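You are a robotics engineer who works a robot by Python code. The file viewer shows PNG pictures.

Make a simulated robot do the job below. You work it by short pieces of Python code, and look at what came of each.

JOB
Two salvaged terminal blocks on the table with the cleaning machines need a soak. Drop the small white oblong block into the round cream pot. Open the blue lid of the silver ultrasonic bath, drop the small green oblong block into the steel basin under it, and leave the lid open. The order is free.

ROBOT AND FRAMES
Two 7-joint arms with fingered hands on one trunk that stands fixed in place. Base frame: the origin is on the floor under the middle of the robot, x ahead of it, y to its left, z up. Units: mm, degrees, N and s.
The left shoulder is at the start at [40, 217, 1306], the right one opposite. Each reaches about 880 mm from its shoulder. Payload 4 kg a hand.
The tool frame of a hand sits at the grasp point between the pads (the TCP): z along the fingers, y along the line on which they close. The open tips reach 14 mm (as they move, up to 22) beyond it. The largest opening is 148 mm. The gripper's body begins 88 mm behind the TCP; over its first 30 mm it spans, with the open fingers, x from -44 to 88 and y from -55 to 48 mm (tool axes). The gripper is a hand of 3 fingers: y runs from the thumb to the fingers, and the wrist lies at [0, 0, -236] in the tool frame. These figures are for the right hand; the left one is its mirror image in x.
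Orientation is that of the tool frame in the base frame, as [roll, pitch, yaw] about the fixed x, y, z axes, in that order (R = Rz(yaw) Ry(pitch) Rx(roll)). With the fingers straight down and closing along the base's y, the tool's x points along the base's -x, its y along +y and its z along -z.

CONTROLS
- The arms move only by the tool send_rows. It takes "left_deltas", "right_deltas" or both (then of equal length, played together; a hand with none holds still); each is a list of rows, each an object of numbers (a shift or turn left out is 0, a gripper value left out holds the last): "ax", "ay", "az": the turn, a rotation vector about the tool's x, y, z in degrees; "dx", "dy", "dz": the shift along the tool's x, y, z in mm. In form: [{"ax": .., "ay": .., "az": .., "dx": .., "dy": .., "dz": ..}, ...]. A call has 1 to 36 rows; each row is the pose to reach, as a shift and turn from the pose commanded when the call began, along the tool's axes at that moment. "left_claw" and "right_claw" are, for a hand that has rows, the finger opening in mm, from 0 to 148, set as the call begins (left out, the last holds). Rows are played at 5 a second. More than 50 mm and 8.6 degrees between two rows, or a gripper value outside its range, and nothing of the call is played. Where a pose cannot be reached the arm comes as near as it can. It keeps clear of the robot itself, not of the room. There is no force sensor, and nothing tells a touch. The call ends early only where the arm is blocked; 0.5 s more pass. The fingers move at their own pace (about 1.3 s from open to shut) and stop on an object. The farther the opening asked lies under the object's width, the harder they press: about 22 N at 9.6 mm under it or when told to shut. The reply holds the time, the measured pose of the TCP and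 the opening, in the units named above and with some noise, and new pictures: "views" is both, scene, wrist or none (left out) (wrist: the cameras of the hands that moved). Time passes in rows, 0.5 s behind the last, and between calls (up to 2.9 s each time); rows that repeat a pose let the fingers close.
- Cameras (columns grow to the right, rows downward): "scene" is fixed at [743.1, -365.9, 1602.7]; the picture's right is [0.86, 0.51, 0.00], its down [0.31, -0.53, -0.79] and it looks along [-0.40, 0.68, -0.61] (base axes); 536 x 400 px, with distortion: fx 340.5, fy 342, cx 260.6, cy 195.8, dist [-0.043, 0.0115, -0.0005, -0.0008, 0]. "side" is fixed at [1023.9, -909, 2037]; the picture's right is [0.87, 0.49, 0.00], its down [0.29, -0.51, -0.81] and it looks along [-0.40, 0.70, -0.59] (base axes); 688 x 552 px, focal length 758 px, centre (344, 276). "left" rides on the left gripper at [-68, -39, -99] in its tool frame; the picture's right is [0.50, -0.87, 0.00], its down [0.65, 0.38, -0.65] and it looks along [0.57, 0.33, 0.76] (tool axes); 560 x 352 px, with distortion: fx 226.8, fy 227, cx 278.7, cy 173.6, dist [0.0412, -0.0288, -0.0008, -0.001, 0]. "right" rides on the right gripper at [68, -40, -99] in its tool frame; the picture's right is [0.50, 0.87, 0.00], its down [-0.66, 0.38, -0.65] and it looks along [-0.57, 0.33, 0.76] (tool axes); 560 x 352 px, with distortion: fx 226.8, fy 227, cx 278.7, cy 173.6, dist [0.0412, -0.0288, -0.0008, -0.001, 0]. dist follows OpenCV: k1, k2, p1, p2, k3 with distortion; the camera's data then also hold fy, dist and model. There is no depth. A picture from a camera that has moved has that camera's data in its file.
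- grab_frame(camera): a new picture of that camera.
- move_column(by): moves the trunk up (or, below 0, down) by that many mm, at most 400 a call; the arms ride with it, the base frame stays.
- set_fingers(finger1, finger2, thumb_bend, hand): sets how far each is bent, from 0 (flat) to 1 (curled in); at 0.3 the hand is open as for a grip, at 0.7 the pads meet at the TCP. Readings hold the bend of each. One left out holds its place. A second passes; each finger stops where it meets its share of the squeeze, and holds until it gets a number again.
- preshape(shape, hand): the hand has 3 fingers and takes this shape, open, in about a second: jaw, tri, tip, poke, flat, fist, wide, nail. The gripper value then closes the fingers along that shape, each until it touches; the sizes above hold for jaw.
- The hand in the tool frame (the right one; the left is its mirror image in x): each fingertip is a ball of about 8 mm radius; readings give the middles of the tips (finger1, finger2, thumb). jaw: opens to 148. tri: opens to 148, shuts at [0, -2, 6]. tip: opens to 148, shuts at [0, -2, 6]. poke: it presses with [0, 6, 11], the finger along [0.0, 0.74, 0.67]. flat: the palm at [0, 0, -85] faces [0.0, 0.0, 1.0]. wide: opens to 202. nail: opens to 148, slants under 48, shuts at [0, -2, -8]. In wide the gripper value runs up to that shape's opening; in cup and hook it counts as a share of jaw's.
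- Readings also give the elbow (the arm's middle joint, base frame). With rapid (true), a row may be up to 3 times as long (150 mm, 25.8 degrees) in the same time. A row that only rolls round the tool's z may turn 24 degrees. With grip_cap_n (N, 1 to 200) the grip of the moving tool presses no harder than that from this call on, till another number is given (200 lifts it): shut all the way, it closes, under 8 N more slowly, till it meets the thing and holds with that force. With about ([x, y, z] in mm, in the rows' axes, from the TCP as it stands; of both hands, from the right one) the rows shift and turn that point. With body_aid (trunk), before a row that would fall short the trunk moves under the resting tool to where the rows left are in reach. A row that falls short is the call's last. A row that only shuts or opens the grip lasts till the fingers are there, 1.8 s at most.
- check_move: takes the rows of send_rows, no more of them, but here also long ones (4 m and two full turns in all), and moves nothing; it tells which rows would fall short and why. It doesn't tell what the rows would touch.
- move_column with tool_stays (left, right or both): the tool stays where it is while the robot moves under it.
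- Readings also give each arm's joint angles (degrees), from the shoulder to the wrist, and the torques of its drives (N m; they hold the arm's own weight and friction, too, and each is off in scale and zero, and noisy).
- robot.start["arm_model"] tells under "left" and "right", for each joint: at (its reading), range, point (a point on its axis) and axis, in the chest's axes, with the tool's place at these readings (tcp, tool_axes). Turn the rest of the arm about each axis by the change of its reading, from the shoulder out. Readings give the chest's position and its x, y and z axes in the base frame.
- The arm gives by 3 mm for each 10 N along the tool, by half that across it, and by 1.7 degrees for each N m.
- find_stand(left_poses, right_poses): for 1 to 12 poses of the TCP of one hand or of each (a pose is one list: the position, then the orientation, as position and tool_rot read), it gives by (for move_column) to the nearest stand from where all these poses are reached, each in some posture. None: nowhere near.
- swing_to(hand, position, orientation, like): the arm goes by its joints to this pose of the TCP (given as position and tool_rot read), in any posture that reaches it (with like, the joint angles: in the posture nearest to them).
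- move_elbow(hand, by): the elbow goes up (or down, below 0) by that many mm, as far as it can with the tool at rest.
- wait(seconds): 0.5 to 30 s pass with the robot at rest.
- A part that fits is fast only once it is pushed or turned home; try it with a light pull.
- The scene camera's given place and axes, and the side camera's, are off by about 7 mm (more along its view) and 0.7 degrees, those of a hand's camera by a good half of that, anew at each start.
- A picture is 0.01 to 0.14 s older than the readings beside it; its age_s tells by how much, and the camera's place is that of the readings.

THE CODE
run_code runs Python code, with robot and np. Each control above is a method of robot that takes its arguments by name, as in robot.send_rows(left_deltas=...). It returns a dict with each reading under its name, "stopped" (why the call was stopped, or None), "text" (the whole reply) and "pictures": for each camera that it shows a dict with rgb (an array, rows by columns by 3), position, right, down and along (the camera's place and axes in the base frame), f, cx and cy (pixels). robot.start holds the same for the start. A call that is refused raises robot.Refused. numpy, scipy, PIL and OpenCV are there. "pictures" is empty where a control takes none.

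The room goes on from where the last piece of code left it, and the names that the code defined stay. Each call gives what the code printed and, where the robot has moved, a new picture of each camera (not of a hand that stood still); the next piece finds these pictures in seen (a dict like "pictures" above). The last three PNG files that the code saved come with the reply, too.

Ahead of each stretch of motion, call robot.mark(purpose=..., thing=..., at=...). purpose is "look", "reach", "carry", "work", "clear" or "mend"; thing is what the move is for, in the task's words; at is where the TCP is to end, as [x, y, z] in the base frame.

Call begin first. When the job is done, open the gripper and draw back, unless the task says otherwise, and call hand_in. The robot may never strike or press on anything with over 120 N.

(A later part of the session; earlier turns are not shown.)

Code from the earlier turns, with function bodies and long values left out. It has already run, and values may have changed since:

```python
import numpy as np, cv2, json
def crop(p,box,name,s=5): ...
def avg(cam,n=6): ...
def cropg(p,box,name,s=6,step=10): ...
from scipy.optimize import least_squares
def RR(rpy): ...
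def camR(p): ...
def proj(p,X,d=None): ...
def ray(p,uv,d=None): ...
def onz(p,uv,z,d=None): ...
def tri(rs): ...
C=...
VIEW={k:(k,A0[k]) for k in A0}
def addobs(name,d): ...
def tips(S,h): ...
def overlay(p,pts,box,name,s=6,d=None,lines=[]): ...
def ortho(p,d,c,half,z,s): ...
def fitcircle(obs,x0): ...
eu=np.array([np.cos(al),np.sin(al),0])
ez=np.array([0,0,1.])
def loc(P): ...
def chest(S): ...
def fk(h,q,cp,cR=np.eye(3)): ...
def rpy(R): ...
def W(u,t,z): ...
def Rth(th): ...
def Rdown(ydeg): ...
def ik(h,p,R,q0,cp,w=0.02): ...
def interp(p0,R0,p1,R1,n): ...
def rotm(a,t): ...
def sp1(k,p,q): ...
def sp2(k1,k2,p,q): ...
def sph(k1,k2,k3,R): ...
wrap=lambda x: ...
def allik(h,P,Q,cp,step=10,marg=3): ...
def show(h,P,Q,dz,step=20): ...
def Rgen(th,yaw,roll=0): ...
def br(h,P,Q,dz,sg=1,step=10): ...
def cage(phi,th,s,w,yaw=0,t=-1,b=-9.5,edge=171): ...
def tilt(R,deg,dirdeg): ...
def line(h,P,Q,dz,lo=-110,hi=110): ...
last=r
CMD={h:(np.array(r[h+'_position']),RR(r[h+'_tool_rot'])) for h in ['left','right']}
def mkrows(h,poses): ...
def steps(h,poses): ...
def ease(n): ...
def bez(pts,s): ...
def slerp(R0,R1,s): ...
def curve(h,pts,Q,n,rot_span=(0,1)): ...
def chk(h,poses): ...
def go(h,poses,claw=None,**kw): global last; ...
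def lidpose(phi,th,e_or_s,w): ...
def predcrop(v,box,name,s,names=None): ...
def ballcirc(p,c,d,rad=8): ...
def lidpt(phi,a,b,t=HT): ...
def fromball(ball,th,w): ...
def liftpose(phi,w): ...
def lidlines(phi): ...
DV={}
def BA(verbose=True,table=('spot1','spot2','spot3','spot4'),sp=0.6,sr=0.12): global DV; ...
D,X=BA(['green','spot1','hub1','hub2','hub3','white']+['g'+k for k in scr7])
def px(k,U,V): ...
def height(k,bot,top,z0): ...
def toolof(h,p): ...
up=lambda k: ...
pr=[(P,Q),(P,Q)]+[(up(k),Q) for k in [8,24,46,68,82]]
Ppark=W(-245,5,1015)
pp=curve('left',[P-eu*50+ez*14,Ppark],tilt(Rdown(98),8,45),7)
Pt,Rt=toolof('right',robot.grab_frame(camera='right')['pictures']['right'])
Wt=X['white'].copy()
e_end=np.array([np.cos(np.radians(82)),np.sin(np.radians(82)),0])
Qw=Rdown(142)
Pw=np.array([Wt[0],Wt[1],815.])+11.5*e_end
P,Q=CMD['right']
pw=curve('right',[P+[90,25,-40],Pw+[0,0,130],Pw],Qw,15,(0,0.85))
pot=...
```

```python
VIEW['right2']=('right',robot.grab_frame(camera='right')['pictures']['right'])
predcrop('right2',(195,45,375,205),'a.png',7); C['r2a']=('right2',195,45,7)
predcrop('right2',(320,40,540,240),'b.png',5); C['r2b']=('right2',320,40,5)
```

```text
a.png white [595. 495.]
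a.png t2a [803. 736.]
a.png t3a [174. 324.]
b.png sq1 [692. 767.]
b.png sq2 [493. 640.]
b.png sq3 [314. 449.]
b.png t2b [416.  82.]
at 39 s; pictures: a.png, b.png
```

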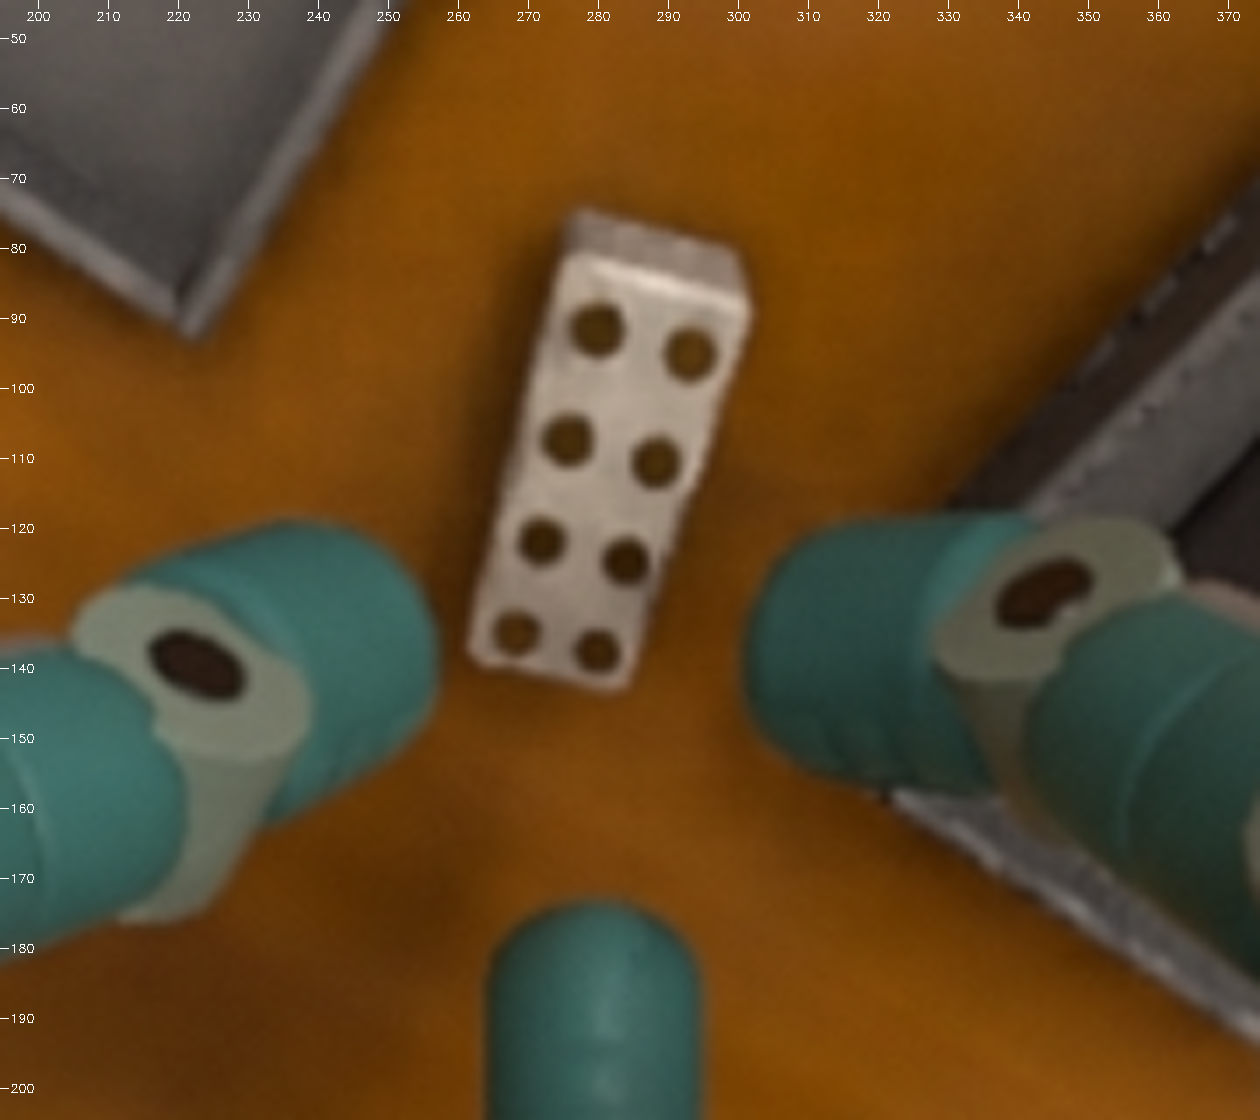

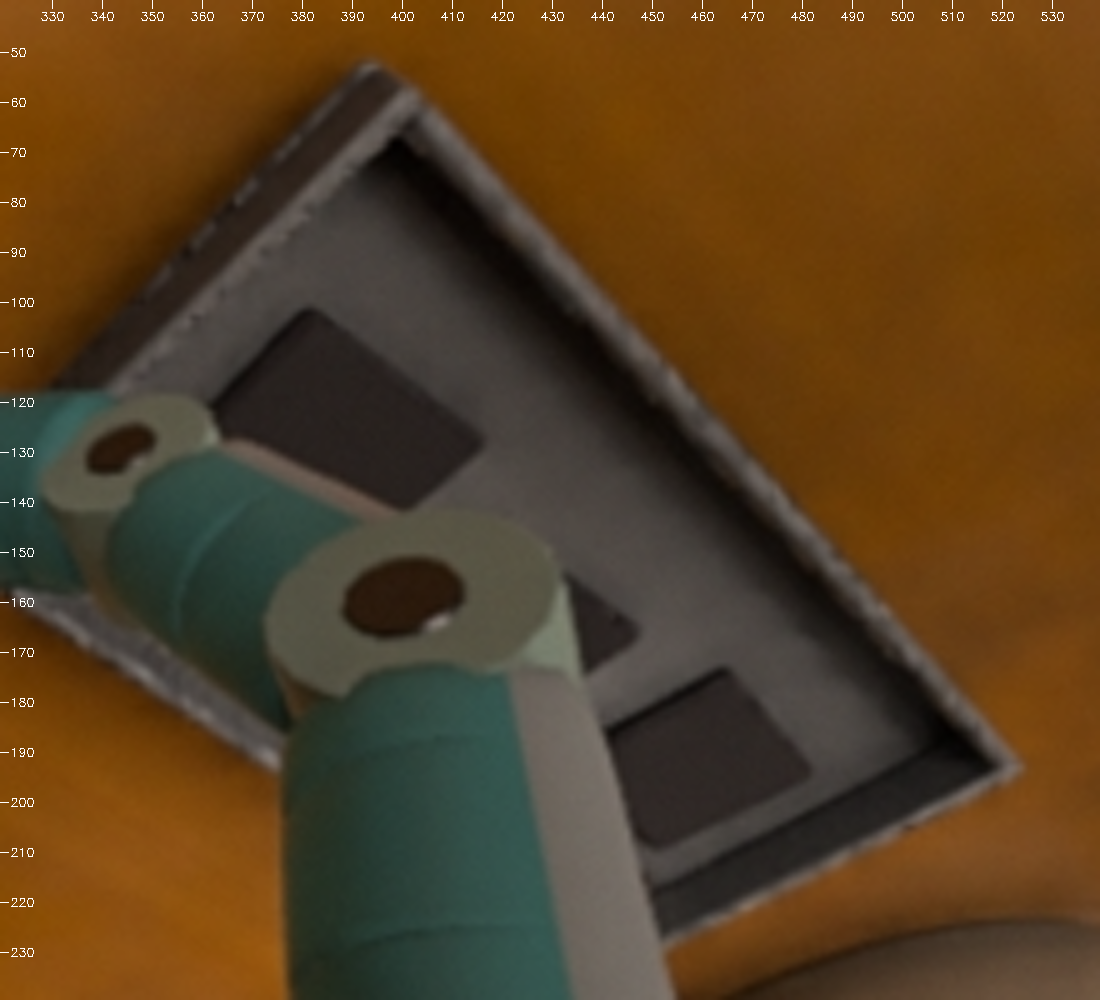

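```python
ws={'wa1':((690,354),(592,858)),'wa2':((656,463),(633,833)),'wa3':((624,562),(672,807)),'wa4':((597,652),(713,785)),
    'wb1':((597,329),(617,882)),'wb2':((568,440),(660,858)),'wb3':((541,542),(698,834)),'wb4':((516,632),(737,808))}
for k,(a,b) in ws.items(): addobs(k,{'r2a':a,'sC':b})
addobs('t3a',{'r2a':(193,330)}); addobs('t2b',{'r2b':(410,97)}); addobs('sq1',{'r2b':(690,757)}); addobs('white',{'r2a':(597,500)})
D,X=BA(['white','spot1','t3a','t2a','t2b','sq1','wa1','wa4','wb1','wb4','ga1'])
p=VIEW['right2'][1]; d=D['right']
Pt,Rt=toolof('right',p); print('tool',Pt.round(1),rpy(Rt).round(2),'cmd',CMD['right'][0].round(1))
for z in [782.5,784,785.5]:
    pts={k:onz(p,px('r2a',*v[0]),z,d) for k,v in ws.items()}
    c=np.mean(list(pts.values()),0); a=pts['wa4']+pts['wb4']-pts['wa1']-pts['wb1']
    print(z,'centre',c.round(1),'pitch',(np.linalg.norm(a)/6).round(2),np.mean([np.linalg.norm(pts['wa%d'%i]-pts['wb%d'%i]) for i in range(1,5)]).round(2),'dir',np.degrees(np.arctan2(a[1],a[0])).round(1))
tp=Pt+np.array(last['right_fingertips'])@Rt.T
overlay(p,tp,(195,45,375,205),'a.png',6,d,[ballcirc(p,c,d) for c in tp])
```

```text
scene [3.81 1.7  3.87 0.15 0.23 0.06]
side [ 6.27 -0.91  2.08  0.01  0.17 -0.18]
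left [-0.19  0.5  -7.17  0.24  0.05  0.63]
right [ 1.29  1.97  0.79  0.04 -0.42 -0.01]
finger [0.  0.5 2.3 1.1]
left [-0.26  0.03 -0.25  0.03 -0.03 -0.02]
left1 [-0.09 -0.02  0.1  -0.01  0.06  0.02]
left2 [-0.69  0.01 -0.09  0.08 -0.03 -0.07]
left3 [ 1.35  0.46 -0.21 -0.12 -0.04  0.03]
left4 [-0.12  0.06  0.03 -0.07 -0.02  0.04]
left6 [ 0.03 -0.12 -0.53  0.05  0.1   0.05]
left7 [-0.06 -0.28  0.81  0.04 -0.03 -0.05]
right [ 0.26 -0.    1.01  0.05 -0.06 -0.03]
right1 [ 0.15  0.06  0.05 -0.03  0.06 -0.01]
right2 [-0.27 -0.02 -0.35 -0.01 -0.03  0.04]
white [576.3  59.9 781.5] [0.8 1.3 2.1] [0.1, 0.3, 0.3, 0.4, 0.1]
spot1 [180.5 392.1 769.4] [1.  1.1 1.8] [0.1, 0.2, 0.3, 0.1, 0.2, 0.1, 0.1]
t3a [608.1  40.7 780.2] [0.9 1.2 2.1] [0.1, 0.4, 0.3, 0.2, 0.2]
t2a [559.1  88.4 781.6] [1.  1.3 2.2] [0.1, 0.1, 0.2, 0.1]
t2b [507.4  37.3 780.4] [0.9 1.1 1.9] [0.2, 0.1, 0.8, 0.3, 0.2]
sq1 [435.  156.3 773.3] [0.9 1.1 1.8] [0.4, 0.4, 0.0, 0.5, 0.6]
wa1 [566.8  47.8 782. ] [0.8 1.6 3.2] [0.0, 0.0]
wa4 [578.6  75.5 781.6] [0.8 2.1 3.2] [0.0, 0.1]
wb1 [574.2  44.1 783.3] [0.7 1.5 3. ] [0.0, 0.1]
wb4 [585.8  71.3 783.2] [0.8 1.9 3. ] [0.0, 0.0]
ga1 [229.9 480.2 784.3] [1.  1.1 1.9] [0.2, 0.3, 0.1]
tool [578.8  70.9 813.4] [ 179.82   -0.25 -128.01] cmd [577.8  71.  815. ]
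782.5 centre [576.1  59.8 782.5] pitch 9.91 7.96 dir 67.0
784 centre [576.   59.1 784. ] pitch 9.79 7.87 dir 67.0
785.5 centre [575.9  58.4 785.5] pitch 9.68 7.78 dir 67.0
at 39 s; pictures: a.png
```

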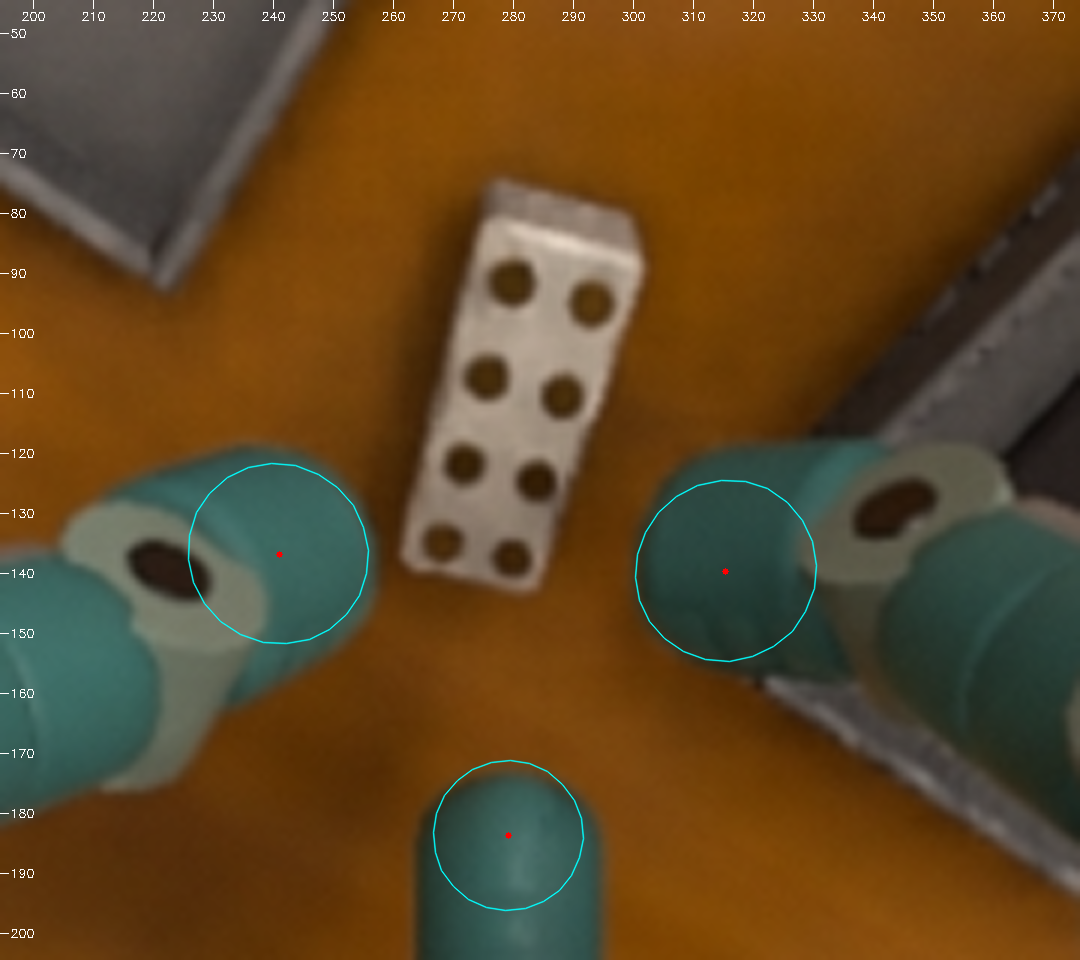

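```python
cw=np.array([576.15,60.1,0]); ea=np.array([np.cos(np.radians(67)),np.sin(np.radians(67)),0]); en=np.array([-ea[1],ea[0],0])
bl=lambda P:np.array([(P-cw)@ea,(P-cw)@en])
ZR=780.5
t3=[bl(onz(p,px('r2a',*q),ZR,d)) for q in [(398,3),(195,343),(0,215)]]
t2=[bl(onz(p,px('r2b',*q),ZR,d)) for q in [(404,88),(105,385)]]; t2e=[bl(onz(p,px('r2a',*q),ZR,d)) for q in [(893,803),(1258,1040)]]
print('t3',np.round(t3,1),'t2',np.round(t2,1),np.round(t2e,1))
print('tips',np.round([bl(t) for t in tp],1),'tcp',bl(Pt).round(1))
def segd(P,A,B):
    s=np.clip((P-A)@(B-A)/((B-A)@(B-A)),0,1); return np.linalg.norm(P-A-s*(B-A))
t2c=t2[0]+(t2[1]-t2[0])*1.5
def clear(sh):
    out=[]
    for t in tp:
        c=bl(t)+sh; o=bl(t)-bl(Pt); o/=np.linalg.norm(o); l=np.array([-o[1],o[0]])
        el=[c+o*(3.1+13.9*np.cos(f))+l*9.8*np.sin(f) for f in np.linspace(0,6.283,60)]
        dt=min(min(segd(e,t3[0],t3[1]),segd(e,t3[1],t3[2]),segd(e,t2[0],t2c)) for e in el)
        db=np.linalg.norm(np.maximum(np.abs(c)-[20,8],0))-8
        out.append((round(dt,1),round(db,1)))
    return out
for sh in [(0,0),(0,1),(0,2),(-1,1.5),(1,1.5)]: print(sh,clear(np.array(sh)))
```

```text
t3 [[-33.8 -24.2]
 [ -4.5 -36.2]
 [-10.8 -52.2]] t2 [[-48.3  53.4]
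 [ -9.   37.4]] [[25.5 39. ]
 [47.3 93.8]]
tips [[ -4.8  18.4]
 [ 32.9   8.3]
 [  4.8 -20.5]] tcp [10.9  1.8]
(0, 0) [(np.float64(4.1), np.float64(2.4)), (np.float64(21.2), np.float64(4.9)), (np.float64(2.1), np.float64(4.5))]
(0, 1) [(np.float64(3.2), np.float64(3.4)), (np.float64(20.5), np.float64(4.9)), (np.float64(2.8), np.float64(3.5))]
(0, 2) [(np.float64(2.3), np.float64(4.4)), (np.float64(19.8), np.float64(5.1)), (np.float64(3.5), np.float64(2.5))]
(-1, 1.5) [(np.float64(3.1), np.float64(3.9)), (np.float64(19.4), np.float64(4.0)), (np.float64(2.6), np.float64(3.0))]
(1, 1.5) [(np.float64(2.4), np.float64(3.9)), (np.float64(20.9), np.float64(6.0)), (np.float64(3.8), np.float64(3.0))]
at 39 s; pictures: none, as the robot has not moved
```

```python
P,Q=CMD['right']
delta=en*1.0+np.array([0,0,783.8-Pt[2]])
pd=[(P+delta*np.array([min(1,2*s),min(1,2*s),s]),Q) for s in [0.15,0.42,0.68,0.86,0.96,1.0]]
robot.mark(purpose='reach',thing='small white oblong block',at=pd[-1][0].round(0).tolist())
r=go('right',pd)
p=robot.grab_frame(camera='right')['pictures']['right']; VIEW['right3']=('right',p)
Pt,Rt=toolof('right',p); print('tool',Pt.round(1),rpy(Rt).round(2))
tp=Pt+np.array(last['right_fingertips'])@Rt.T
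overlay(p,np.r_[tp,[X[k] for k in ws],[X['t3a']]],(185,65,385,225),'a.png',6,D['right'])
cropg(robot.grab_frame(camera='side')['pictures']['side'],(340,420,420,490),'b.png',12)
```

```text
t: 40.8
right_position: [577.1, 71.8, 785.2]
right_tool_rot: [179.9, -0.1, -128.0]
right_width: 30.9
right_shape: jaw
right_bend: [0.62, 0.62, 0.62]
right_fingertips: [[19.5, 12.0, 4.6], [-19.5, 12.0, 5.9], [0.1, -23.1, 6.1]]
right_joint angles: [80.0, -8.7, -100.2, 43.9, -117.8, 91.7, 64.2]
right_joint torques: [18.98, 0.17, 3.92, 1.1, 0.02, 0.17, -0.1]
right_elbow: [390.5, -130.6, 1090.5]
right joints allow a turn about the tool's z of: [110.0, -230.0]
trunk travel left (down, up): [-325.0, 181.0]
chest position: [3.4, 3.1, 1153.1]
chest axes: [[1.0, 0.0, -0.0033], [0.0, 1.0, -0.0028], [0.0033, 0.0028, 1.0]]
err [ 0.2  0.4 -0.2] [-0.02  0.14 -0.  ]
tool [576.2  70.3 785.6] [ 179.68   -0.19 -128.05]
at 41 s; pictures: scene, right, side, a.png, b.png
```

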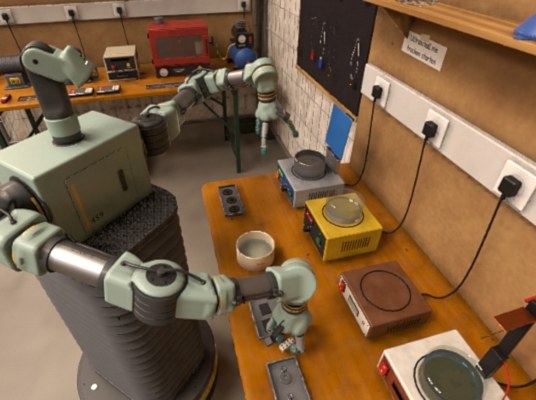

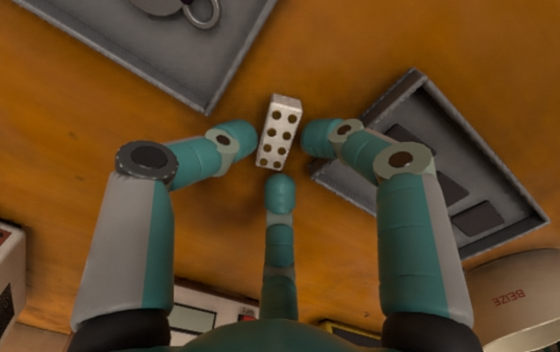

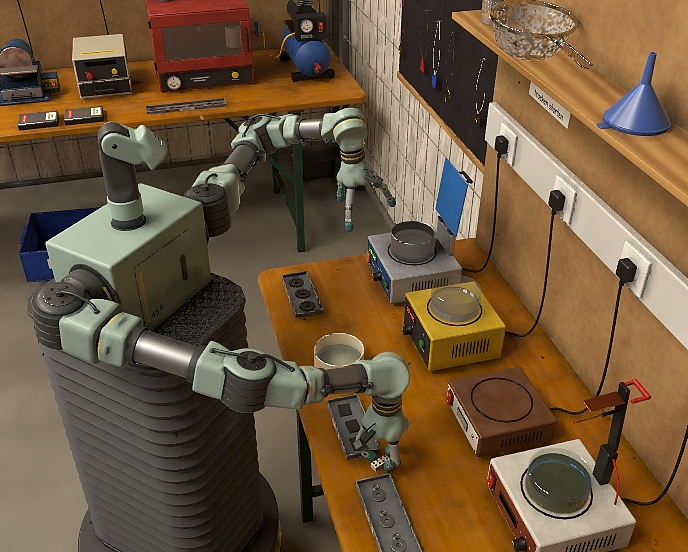

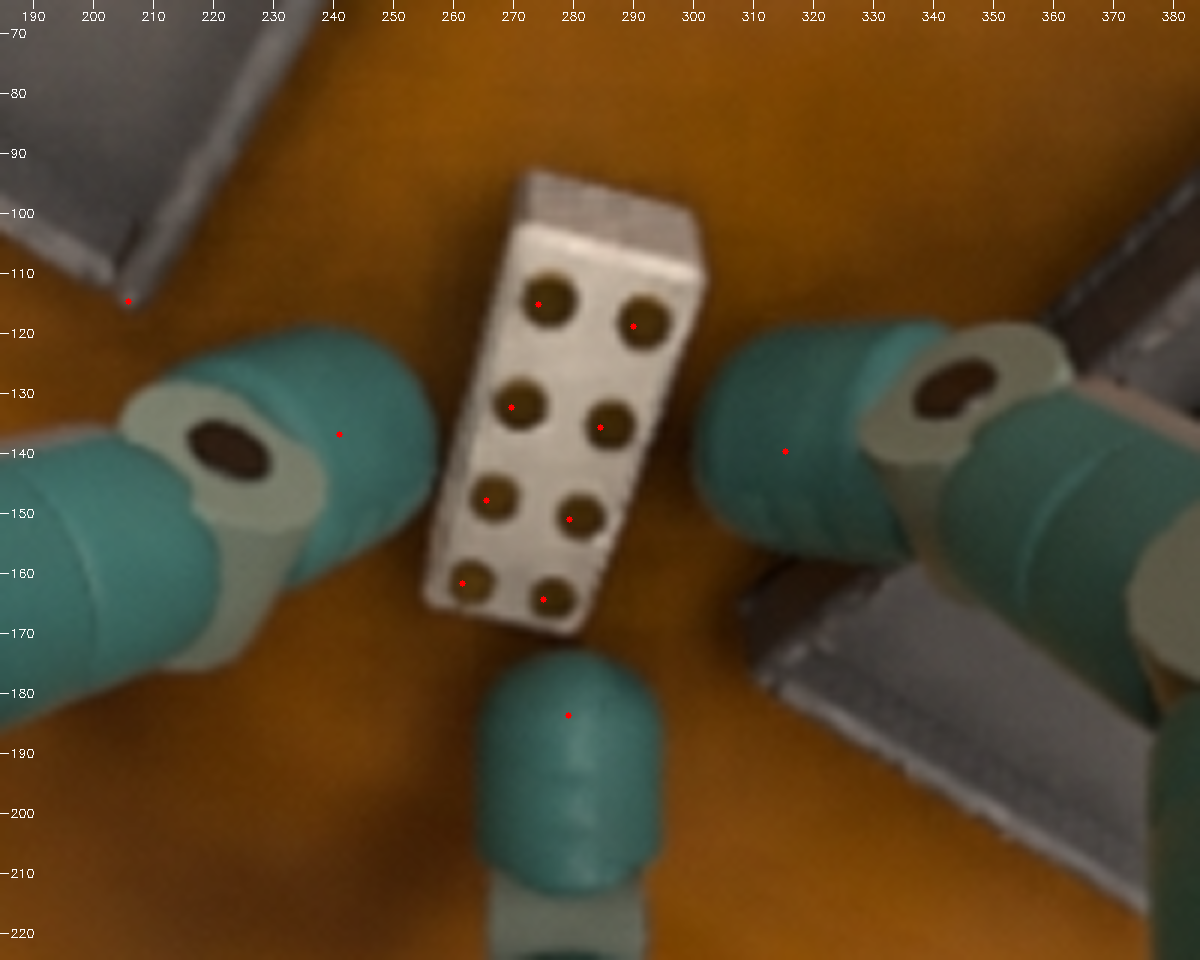

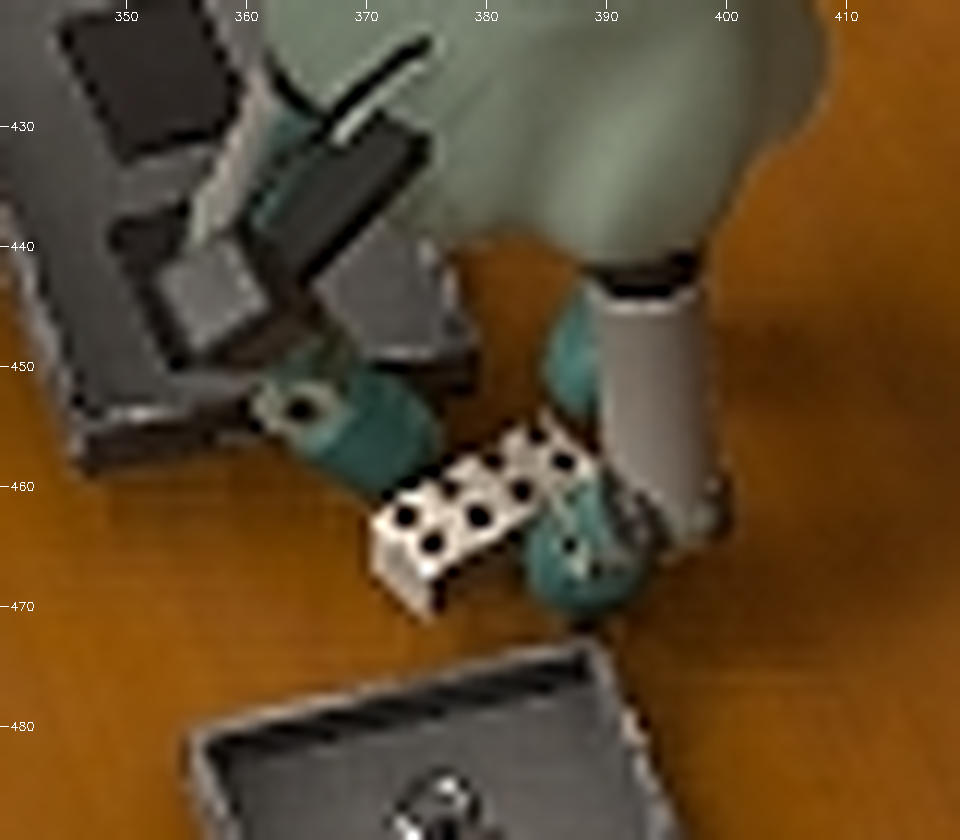

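```python
C['r3']=('right3',185,65,6); C['l8']=('left8',190,80,6)
def screwfit(k,pts,h):
    v=C[k][0]; p=VIEW[v][1]; Pt,Rt=toolof(h,p)
    def f(x):
        a=np.array([np.cos(x[3]),np.sin(x[3]),0]); n=np.array([-a[1],a[0],0])
        M=[x[:3]+a*s*10+n*t*8 for t in (.5,-.5) for s in (-1.5,-.5,.5,1.5)]
        return (proj(p,M,D[h])-np.array([px(k,*q) for q in pts])).ravel()
    c=onz(p,px(k,*np.mean(pts,0)),782,D[h]); a=onz(p,px(k,*pts[3]),782,D[h])-onz(p,px(k,*pts[0]),782,D[h])
    s=least_squares(f,np.r_[c,np.arctan2(a[1],a[0])]); print(k,s.x[:3].round(1),'tcp above screws',(Pt[2]-s.x[2]).round(1),'rms',np.std(s.fun).round(2)); return s.x
xw=screwfit('r3',[(643,323),(610,425),(581,517),(553,597),(549,300),(520,404),(494,498),(471,582)],'right')
xg=screwfit('l8',[(636,596),(593,531),(543,465),(487,387),(706,564),(662,499),(615,428),(562,350)],'left')
DV['right3']=D['right']; DV['left8']=D['left']
for z0 in [767,768,769]: print(z0,height('r3',(527,168),(515,226),z0),height('r3',(695,212),(707,275),z0))
print(height('l8',(575,228),(583,290),770),height('l8',(440,297),(434,360),770))
```

```text
r3 [575.5  59.7 782.3] tcp above screws 3.3 rms 0.11
l8 [214.4 480.2 783.5] tcp above screws 2.3 rms 0.17
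767 (array([574.6,  39.3, 767. ]), np.float64(12.2), np.float64(1.5)) (array([560.4,  45.3, 767. ]), np.float64(12.7), np.float64(0.2))
768 (array([574.5,  38.9, 768. ]), np.float64(12.1), np.float64(1.5)) (array([560.4,  44.9, 768. ]), np.float64(12.6), np.float64(0.2))
769 (array([574.5,  38.5, 769. ]), np.float64(12.0), np.float64(1.5)) (array([560.5,  44.5, 769. ]), np.float64(12.4), np.float64(0.2))
(array([230.3, 467.5, 770. ]), np.float64(11.9), np.float64(0.8)) (array([234.8, 482.1, 770. ]), np.float64(11.6), np.float64(0.1))
at 41 s; pictures: none, as the robot has not moved
```

```python
P,Q=CMD['right']
r=go('right',[(P+[0,0,-1.8],Q)])
r=go('right',[CMD['right']],claw=0,grip_cap_n=10)
p=robot.grab_frame(camera='right')['pictures']['right']
Pt,Rt=toolof('right',p); print('tool',Pt.round(1),rpy(Rt).round(2))
overlay(p,Pt+np.array(last['right_fingertips'])@Rt.T,(185,65,385,225),'a.png',6,D['right'])
```

```text
t: 41.2
right_position: [577.1, 72.1, 784.9]
right_tool_rot: [179.9, -0.1, -128.0]
right_width: 30.9
right_shape: jaw
right_bend: [0.62, 0.62, 0.62]
right_fingertips: [[19.5, 12.0, 4.6], [-19.5, 12.0, 5.9], [0.1, -23.1, 6.1]]
right_joint angles: [79.9, -8.8, -100.2, 43.8, -117.8, 91.7, 64.2]
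right_joint torques: [17.52, -0.04, 3.66, 0.87, -0.03, -0.01, -0.08]
right_elbow: [390.5, -130.6, 1090.5]
right joints allow a turn about the tool's z of: [110.0, -230.0]
trunk travel left (down, up): [-325.0, 181.0]
chest position: [3.3, 3.1, 1153.1]
chest axes: [[1.0, 0.0, -0.0032], [0.0, 1.0, -0.0028], [0.0032, 0.0028, 1.0]]
err [0.2 0.7 1.3] [-0.02  0.14 -0.  ]
t: 42.0
right_position: [577.3, 71.8, 785.3]
right_tool_rot: [180.0, 0.0, -128.0]
right_width: 18.2
right_shape: jaw
right_bend: [0.65, 0.65, 0.65]
right_fingertips: [[15.5, 9.4, 5.8], [-14.1, 9.6, 6.7], [0.2, -17.1, 5.9]]
right_joint angles: [80.0, -8.8, -100.2, 43.7, -117.9, 91.7, 64.2]
right_joint torques: [17.08, -0.15, 3.34, 1.28, 0.26, 0.2, -0.15]
right_elbow: [389.1, -131.4, 1088.3]
right joints allow a turn about the tool's z of: [110.0, -230.0]
trunk travel left (down, up): [-325.0, 181.0]
chest position: [3.0, 2.9, 1153.1]
chest axes: [[1.0, -0.0001, -0.0029], [0.0, 1.0, -0.0026], [0.0029, 0.0026, 1.0]]
err [0.4 0.4 1.7] [0. 0. 0.]
tool [578.   71.4 785.4] [ 179.91   -0.19 -128.03]
at 42 s; pictures: scene, right, side, a.png
```

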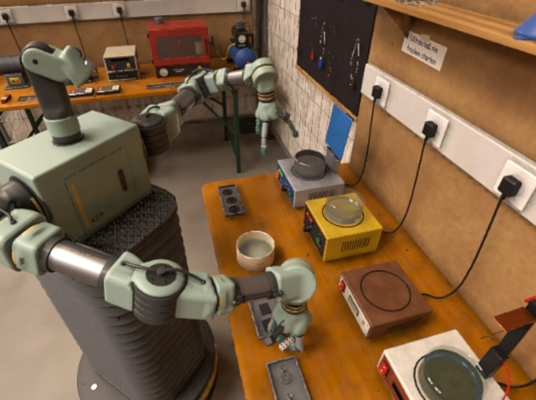

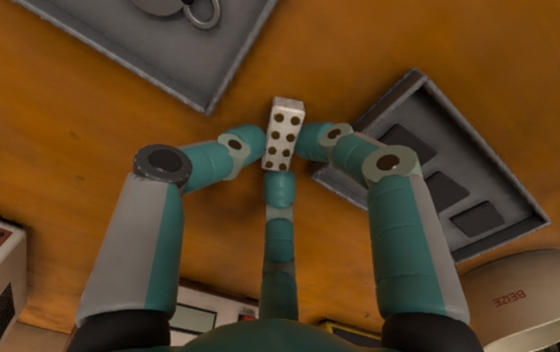

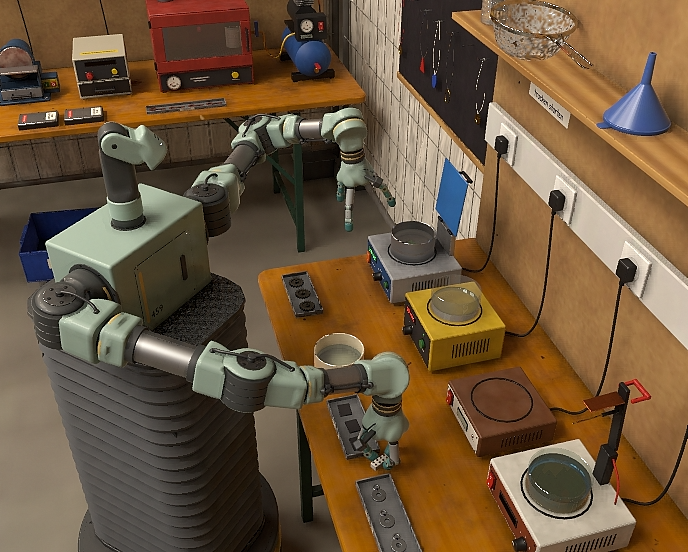

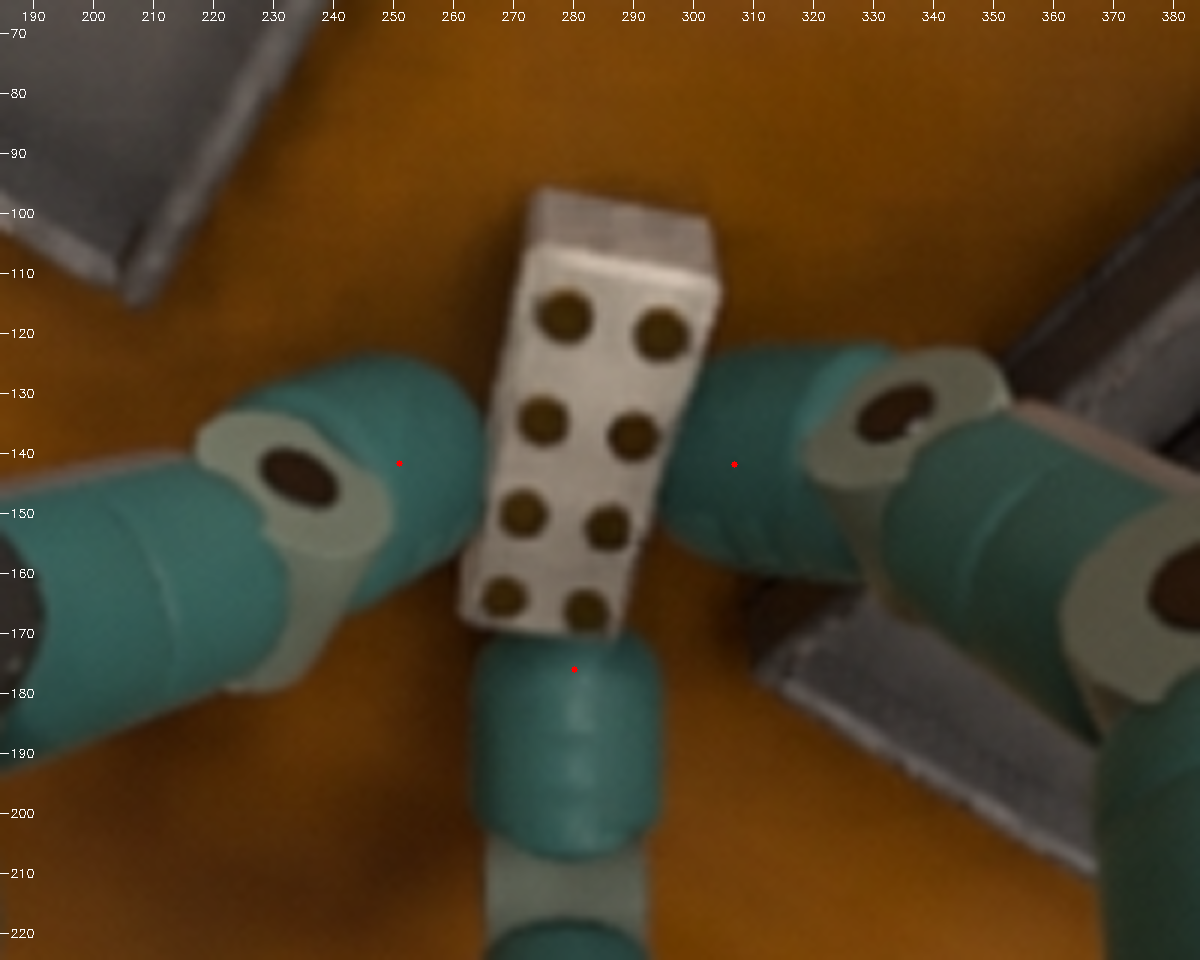

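```python
pot=fitcircle({'sB':[(620,644),(400,790),(845,790),(570,935),(770,682),(470,690),(800,878),(460,892)],'cB':[(610,638),(378,800),(830,800),(600,967),(770,700),(450,680),(760,915),(450,925)],'rB':[(345,327),(135,520),(250,648),(440,360),(200,390),(400,580)],'l0':[(1230,118),(1100,20),(1350,50)]},[340,290,830,55])[0]; print('pot',pot)
robot.mark(purpose='carry',thing='small white oblong block',at=[round(pot[0]),round(pot[1]),round(pot[2]+8)])
P,Q=CMD['right']
r=go('right',[(P+[0,0,k],Q) for k in [4,11,22,36]])
p=robot.grab_frame(camera='right')['pictures']['right']
Pt,Rt=toolof('right',p); print('tool',Pt.round(1),rpy(Rt).round(2))
overlay(p,Pt+np.array(last['right_fingertips'])@Rt.T,(185,65,385,225),'a.png',6,D['right'])
```

```text
pot [351.15680316 277.25937109 827.87936361  58.80554587]
t: 43.3
right_position: [577.1, 70.6, 820.6]
right_tool_rot: [179.9, -0.1, -128.0]
right_width: 17.2
right_shape: jaw
right_bend: [0.67, 0.69, 0.65]
right_fingertips: [[12.9, 9.0, 5.5], [-9.1, 6.3, 3.2], [-0.2, -16.7, 5.0]]
right_joint angles: [83.7, -7.2, -99.8, 48.0, -117.0, 94.7, 65.1]
right_joint torques: [19.51, 0.5, 4.42, 0.77, 0.12, 0.24, -0.16]
right_elbow: [396.5, -141.6, 1108.9]
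right joints allow a turn about the tool's z of: [110.0, -240.0]
trunk travel left (down, up): [-325.0, 181.0]
chest position: [3.3, 3.0, 1153.1]
chest axes: [[1.0, 0.0, -0.0032], [0.0, 1.0, -0.0027], [0.0032, 0.0027, 1.0]]
err [ 0.2 -0.8  1. ] [-0.02  0.14 -0.  ]
tool [577.2  70.6 820.1] [ 179.73   -0.29 -128.05]
at 43 s; pictures: scene, right, side, a.png
```

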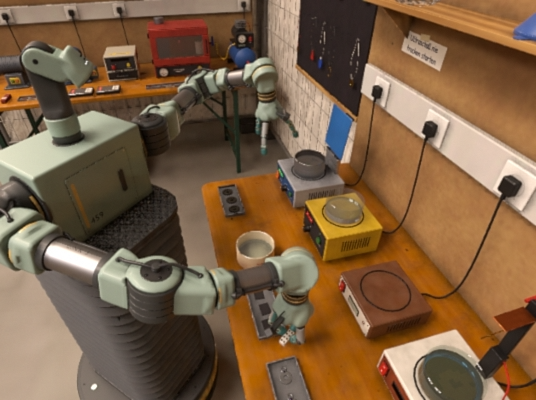

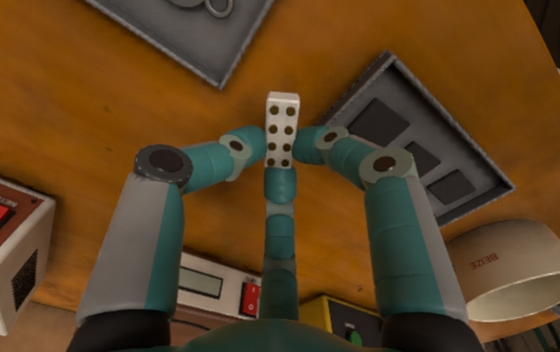

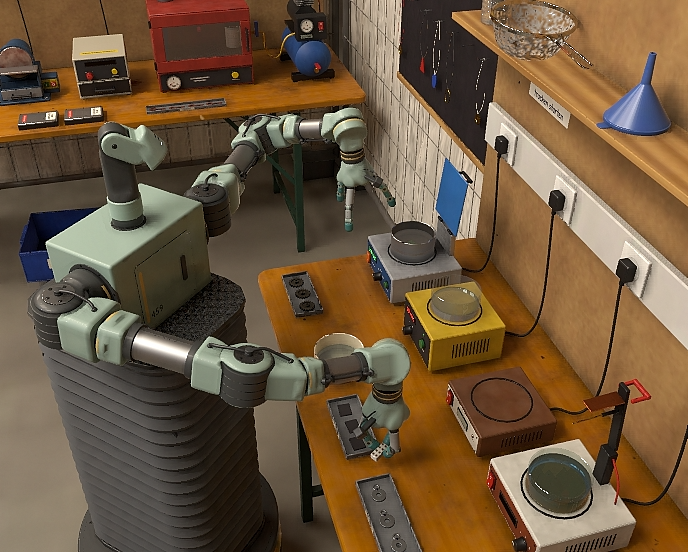

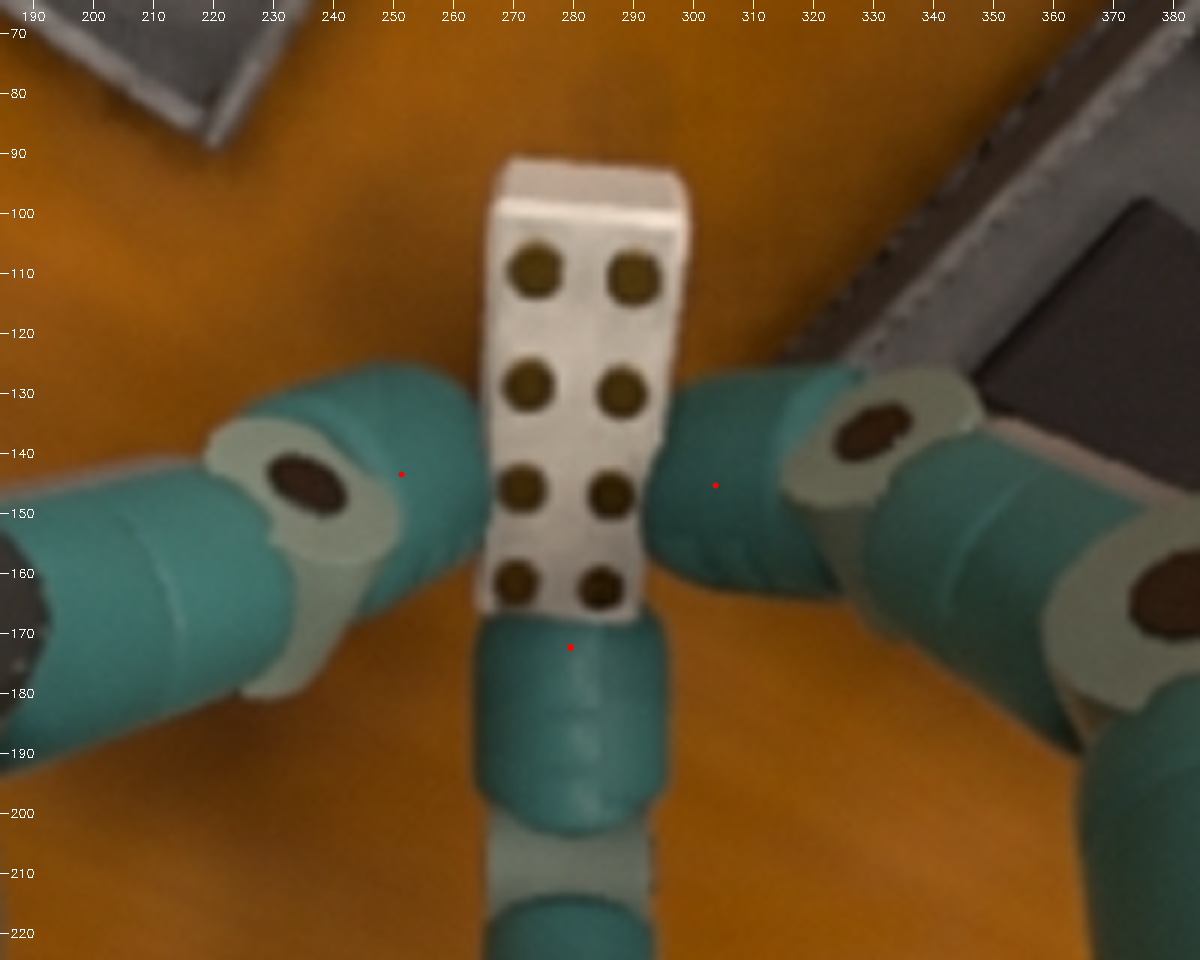

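```python
blk=Qw.T@(-15*e_end)+[0,0,10]
P,Q=CMD['right']; opts={}
for tl_ in [15,18,21]:
    Qp=tilt(Rdown(142),tl_,105); Pp=np.array([pot[0],pot[1],pot[2]-5])-Qp@blk
    pc=curve('right',[P+[-15,15,85],Pp+[8,-10,115],Pp],Qp,15,(0.05,0.85)); opts[tl_]=pc
    print(tl_,Pp.round(0)); chk('right',pc)
print([(round(float(np.hypot(*((a+b@blk)[:2]-pot[:2])))),round(float((a+b@blk)[2]))) for a,b in pc])
```

```text
15 [354. 289. 836.]
max step [35.4  1.8]
every row is in reach
right fingertips at the last pose, as now bent (base frame): [[338.0, 284.0, 831.0], [354.0, 299.0, 835.0], [366.0, 280.0, 828.0]]
18 [354. 288. 837.]
max step [35.3  2.1]
every row is in reach
right fingertips at the last pose, as now bent (base frame): [[338.0, 284.0, 832.0], [355.0, 299.0, 836.0], [366.0, 279.0, 828.0]]
21 [354. 288. 837.]
max step [35.3  2.5]
every row is in reach
right fingertips at the last pose, as now bent (base frame): [[339.0, 283.0, 832.0], [355.0, 298.0, 837.0], [366.0, 279.0, 828.0]]
[(311, 818), (303, 831), (288, 845), (266, 859), (239, 871), (208, 881), (174, 888), (138, 892), (103, 891), (70, 887), (41, 877), (20, 862), (7, 846), (2, 832), (0, 823)]
at 43 s; pictures: scene, side
```

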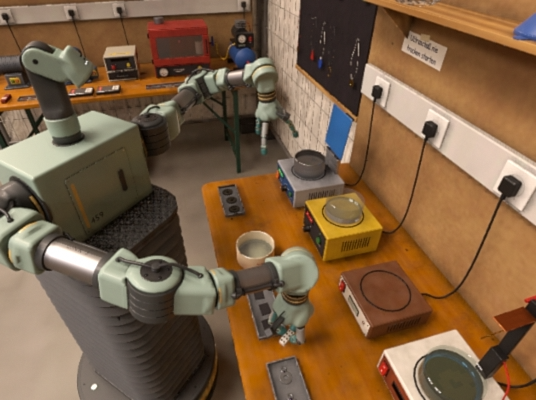

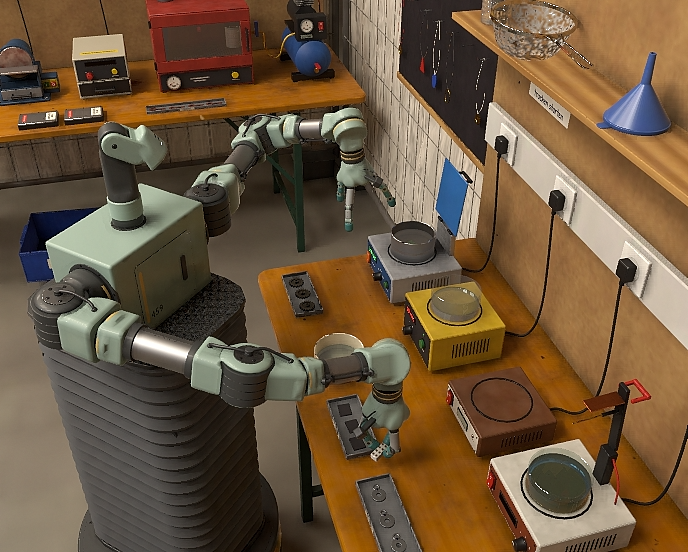

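```python
pc=opts[21]
robot.mark(purpose='carry',thing='small white oblong block',at=pc[-1][0].round(0).tolist())
r=go('right',pc)
cropg(robot.grab_frame(camera='side')['pictures']['side'],(290,290,400,400),'b.png',9)
```

```text
t: 46.8
right_position: [353.7, 286.4, 838.2]
right_tool_rot: [163.0, 12.3, -129.9]
right_width: 16.6
right_shape: jaw
right_bend: [0.66, 0.69, 0.65]
right_fingertips: [[12.8, 8.5, 5.0], [-9.0, 5.6, 5.4], [-0.2, -16.7, 5.0]]
right_joint angles: [74.3, -17.6, -89.2, 77.4, -126.4, 84.6, 107.5]
right_joint torques: [14.13, -0.87, 6.1, 3.04, 0.03, -0.13, -0.08]
right_elbow: [368.2, -77.5, 1055.5]
right joints allow a turn about the tool's z of: [80.0, -280.0]
trunk travel left (down, up): [-325.0, 181.0]
chest position: [3.9, 5.0, 1150.3]
chest axes: [[1.0, 0.0, -0.0028], [0.0, 1.0, -0.0033], [0.0028, 0.0033, 1.0]]
err [-0.7 -1.4  1. ] [-0.15  0.07 -0.04]
at 47 s; pictures: scene, right, side, b.png
```

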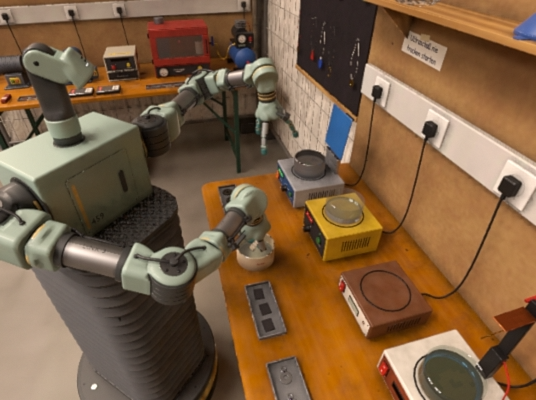

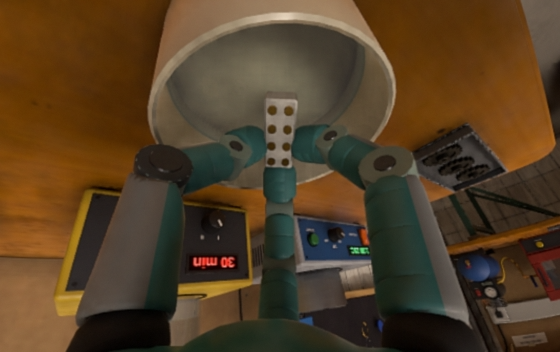

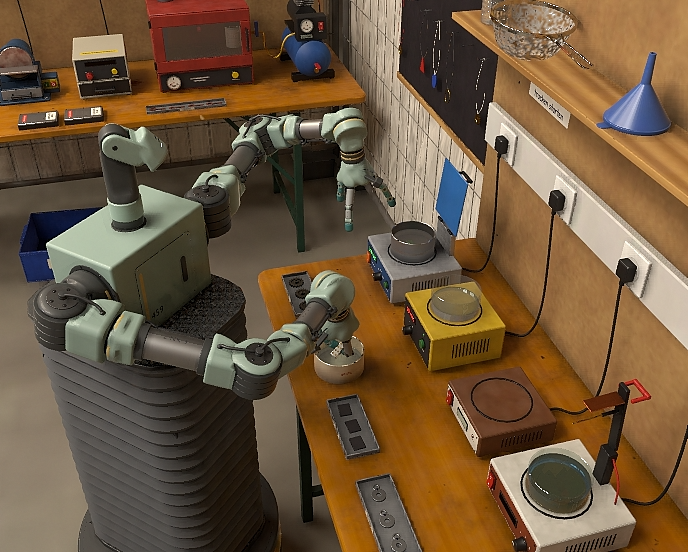

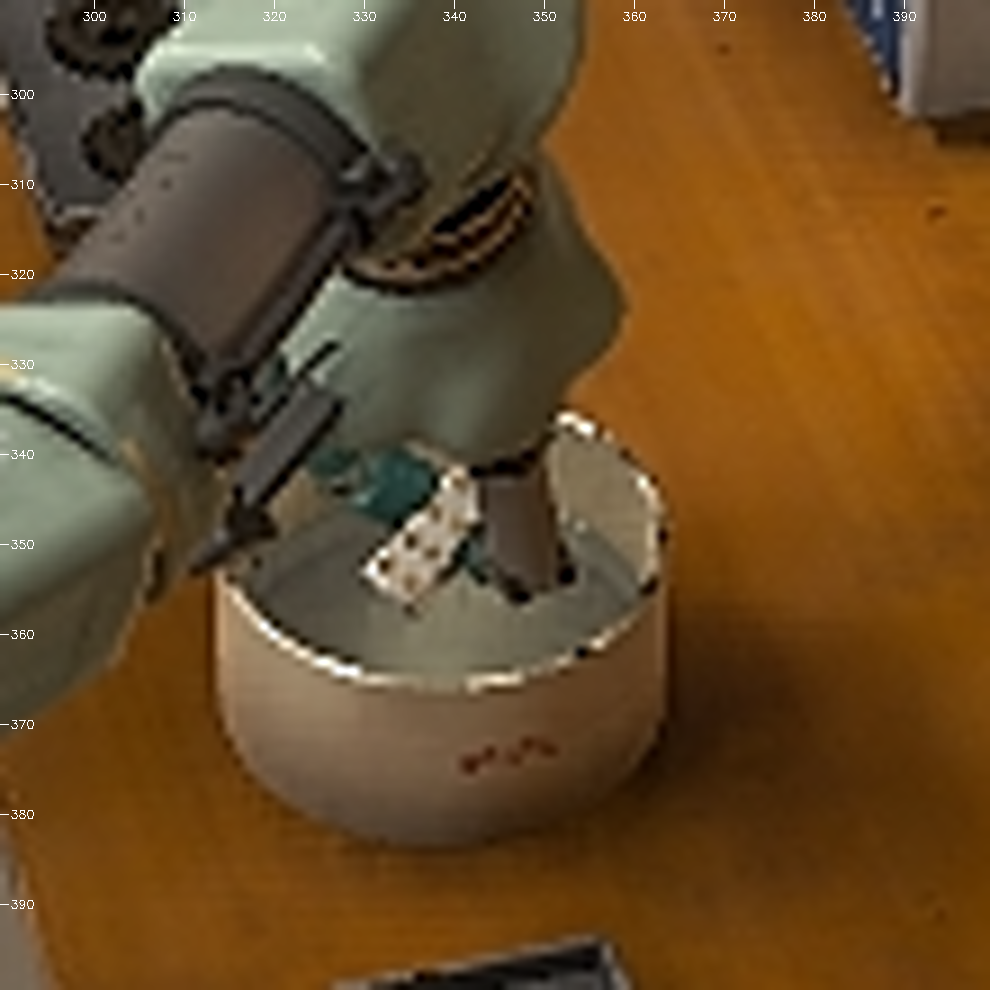

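```python
P,Q=CMD['right']
dirb=np.array([0.35,-0.94,0])
pr=[(P,Q),(P,Q)]+[(P+[0,0,k]+dirb*k*k/300.,Q) for k in [8,24,46,68,82]]
rr=robot.check_move(right_deltas=mkrows('right',pr)); print(rr['text'])
assert 'every row is in reach' in rr['text']
robot.mark(purpose='clear',thing='small white oblong block',at=pr[-1][0].round(0).tolist())
r=go('right',pr,claw=42)
```

```text
every row is in reach
right fingertips at the last pose, as now bent (base frame): [[347.0, 262.0, 914.0], [362.0, 277.0, 918.0], [374.0, 258.0, 910.0]]
t: 49.6
right_position: [362.3, 265.5, 921.3]
right_tool_rot: [162.9, 12.3, -129.9]
right_width: 42.1
right_shape: jaw
right_bend: [0.59, 0.59, 0.58]
right_fingertips: [[24.2, 15.0, 4.8], [-24.9, 14.0, 6.2], [0.2, -29.1, 5.9]]
right_joint angles: [83.2, -14.3, -83.5, 83.4, -121.6, 91.1, 107.6]
right_joint torques: [15.44, 0.87, 6.56, 2.18, 0.17, 0.0, -0.16]
right_elbow: [385.2, -98.2, 1115.2]
right joints allow a turn about the tool's z of: [90.0, -280.0]
trunk travel left (down, up): [-325.0, 181.0]
chest position: [4.0, 4.9, 1150.3]
chest axes: [[1.0, 0.0, -0.0029], [0.0, 1.0, -0.0032], [0.0029, 0.0032, 1.0]]
err [ 0.  -1.2  2.1] [-0.08  0.14 -0.01]
at 50 s; pictures: scene, right, side
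```

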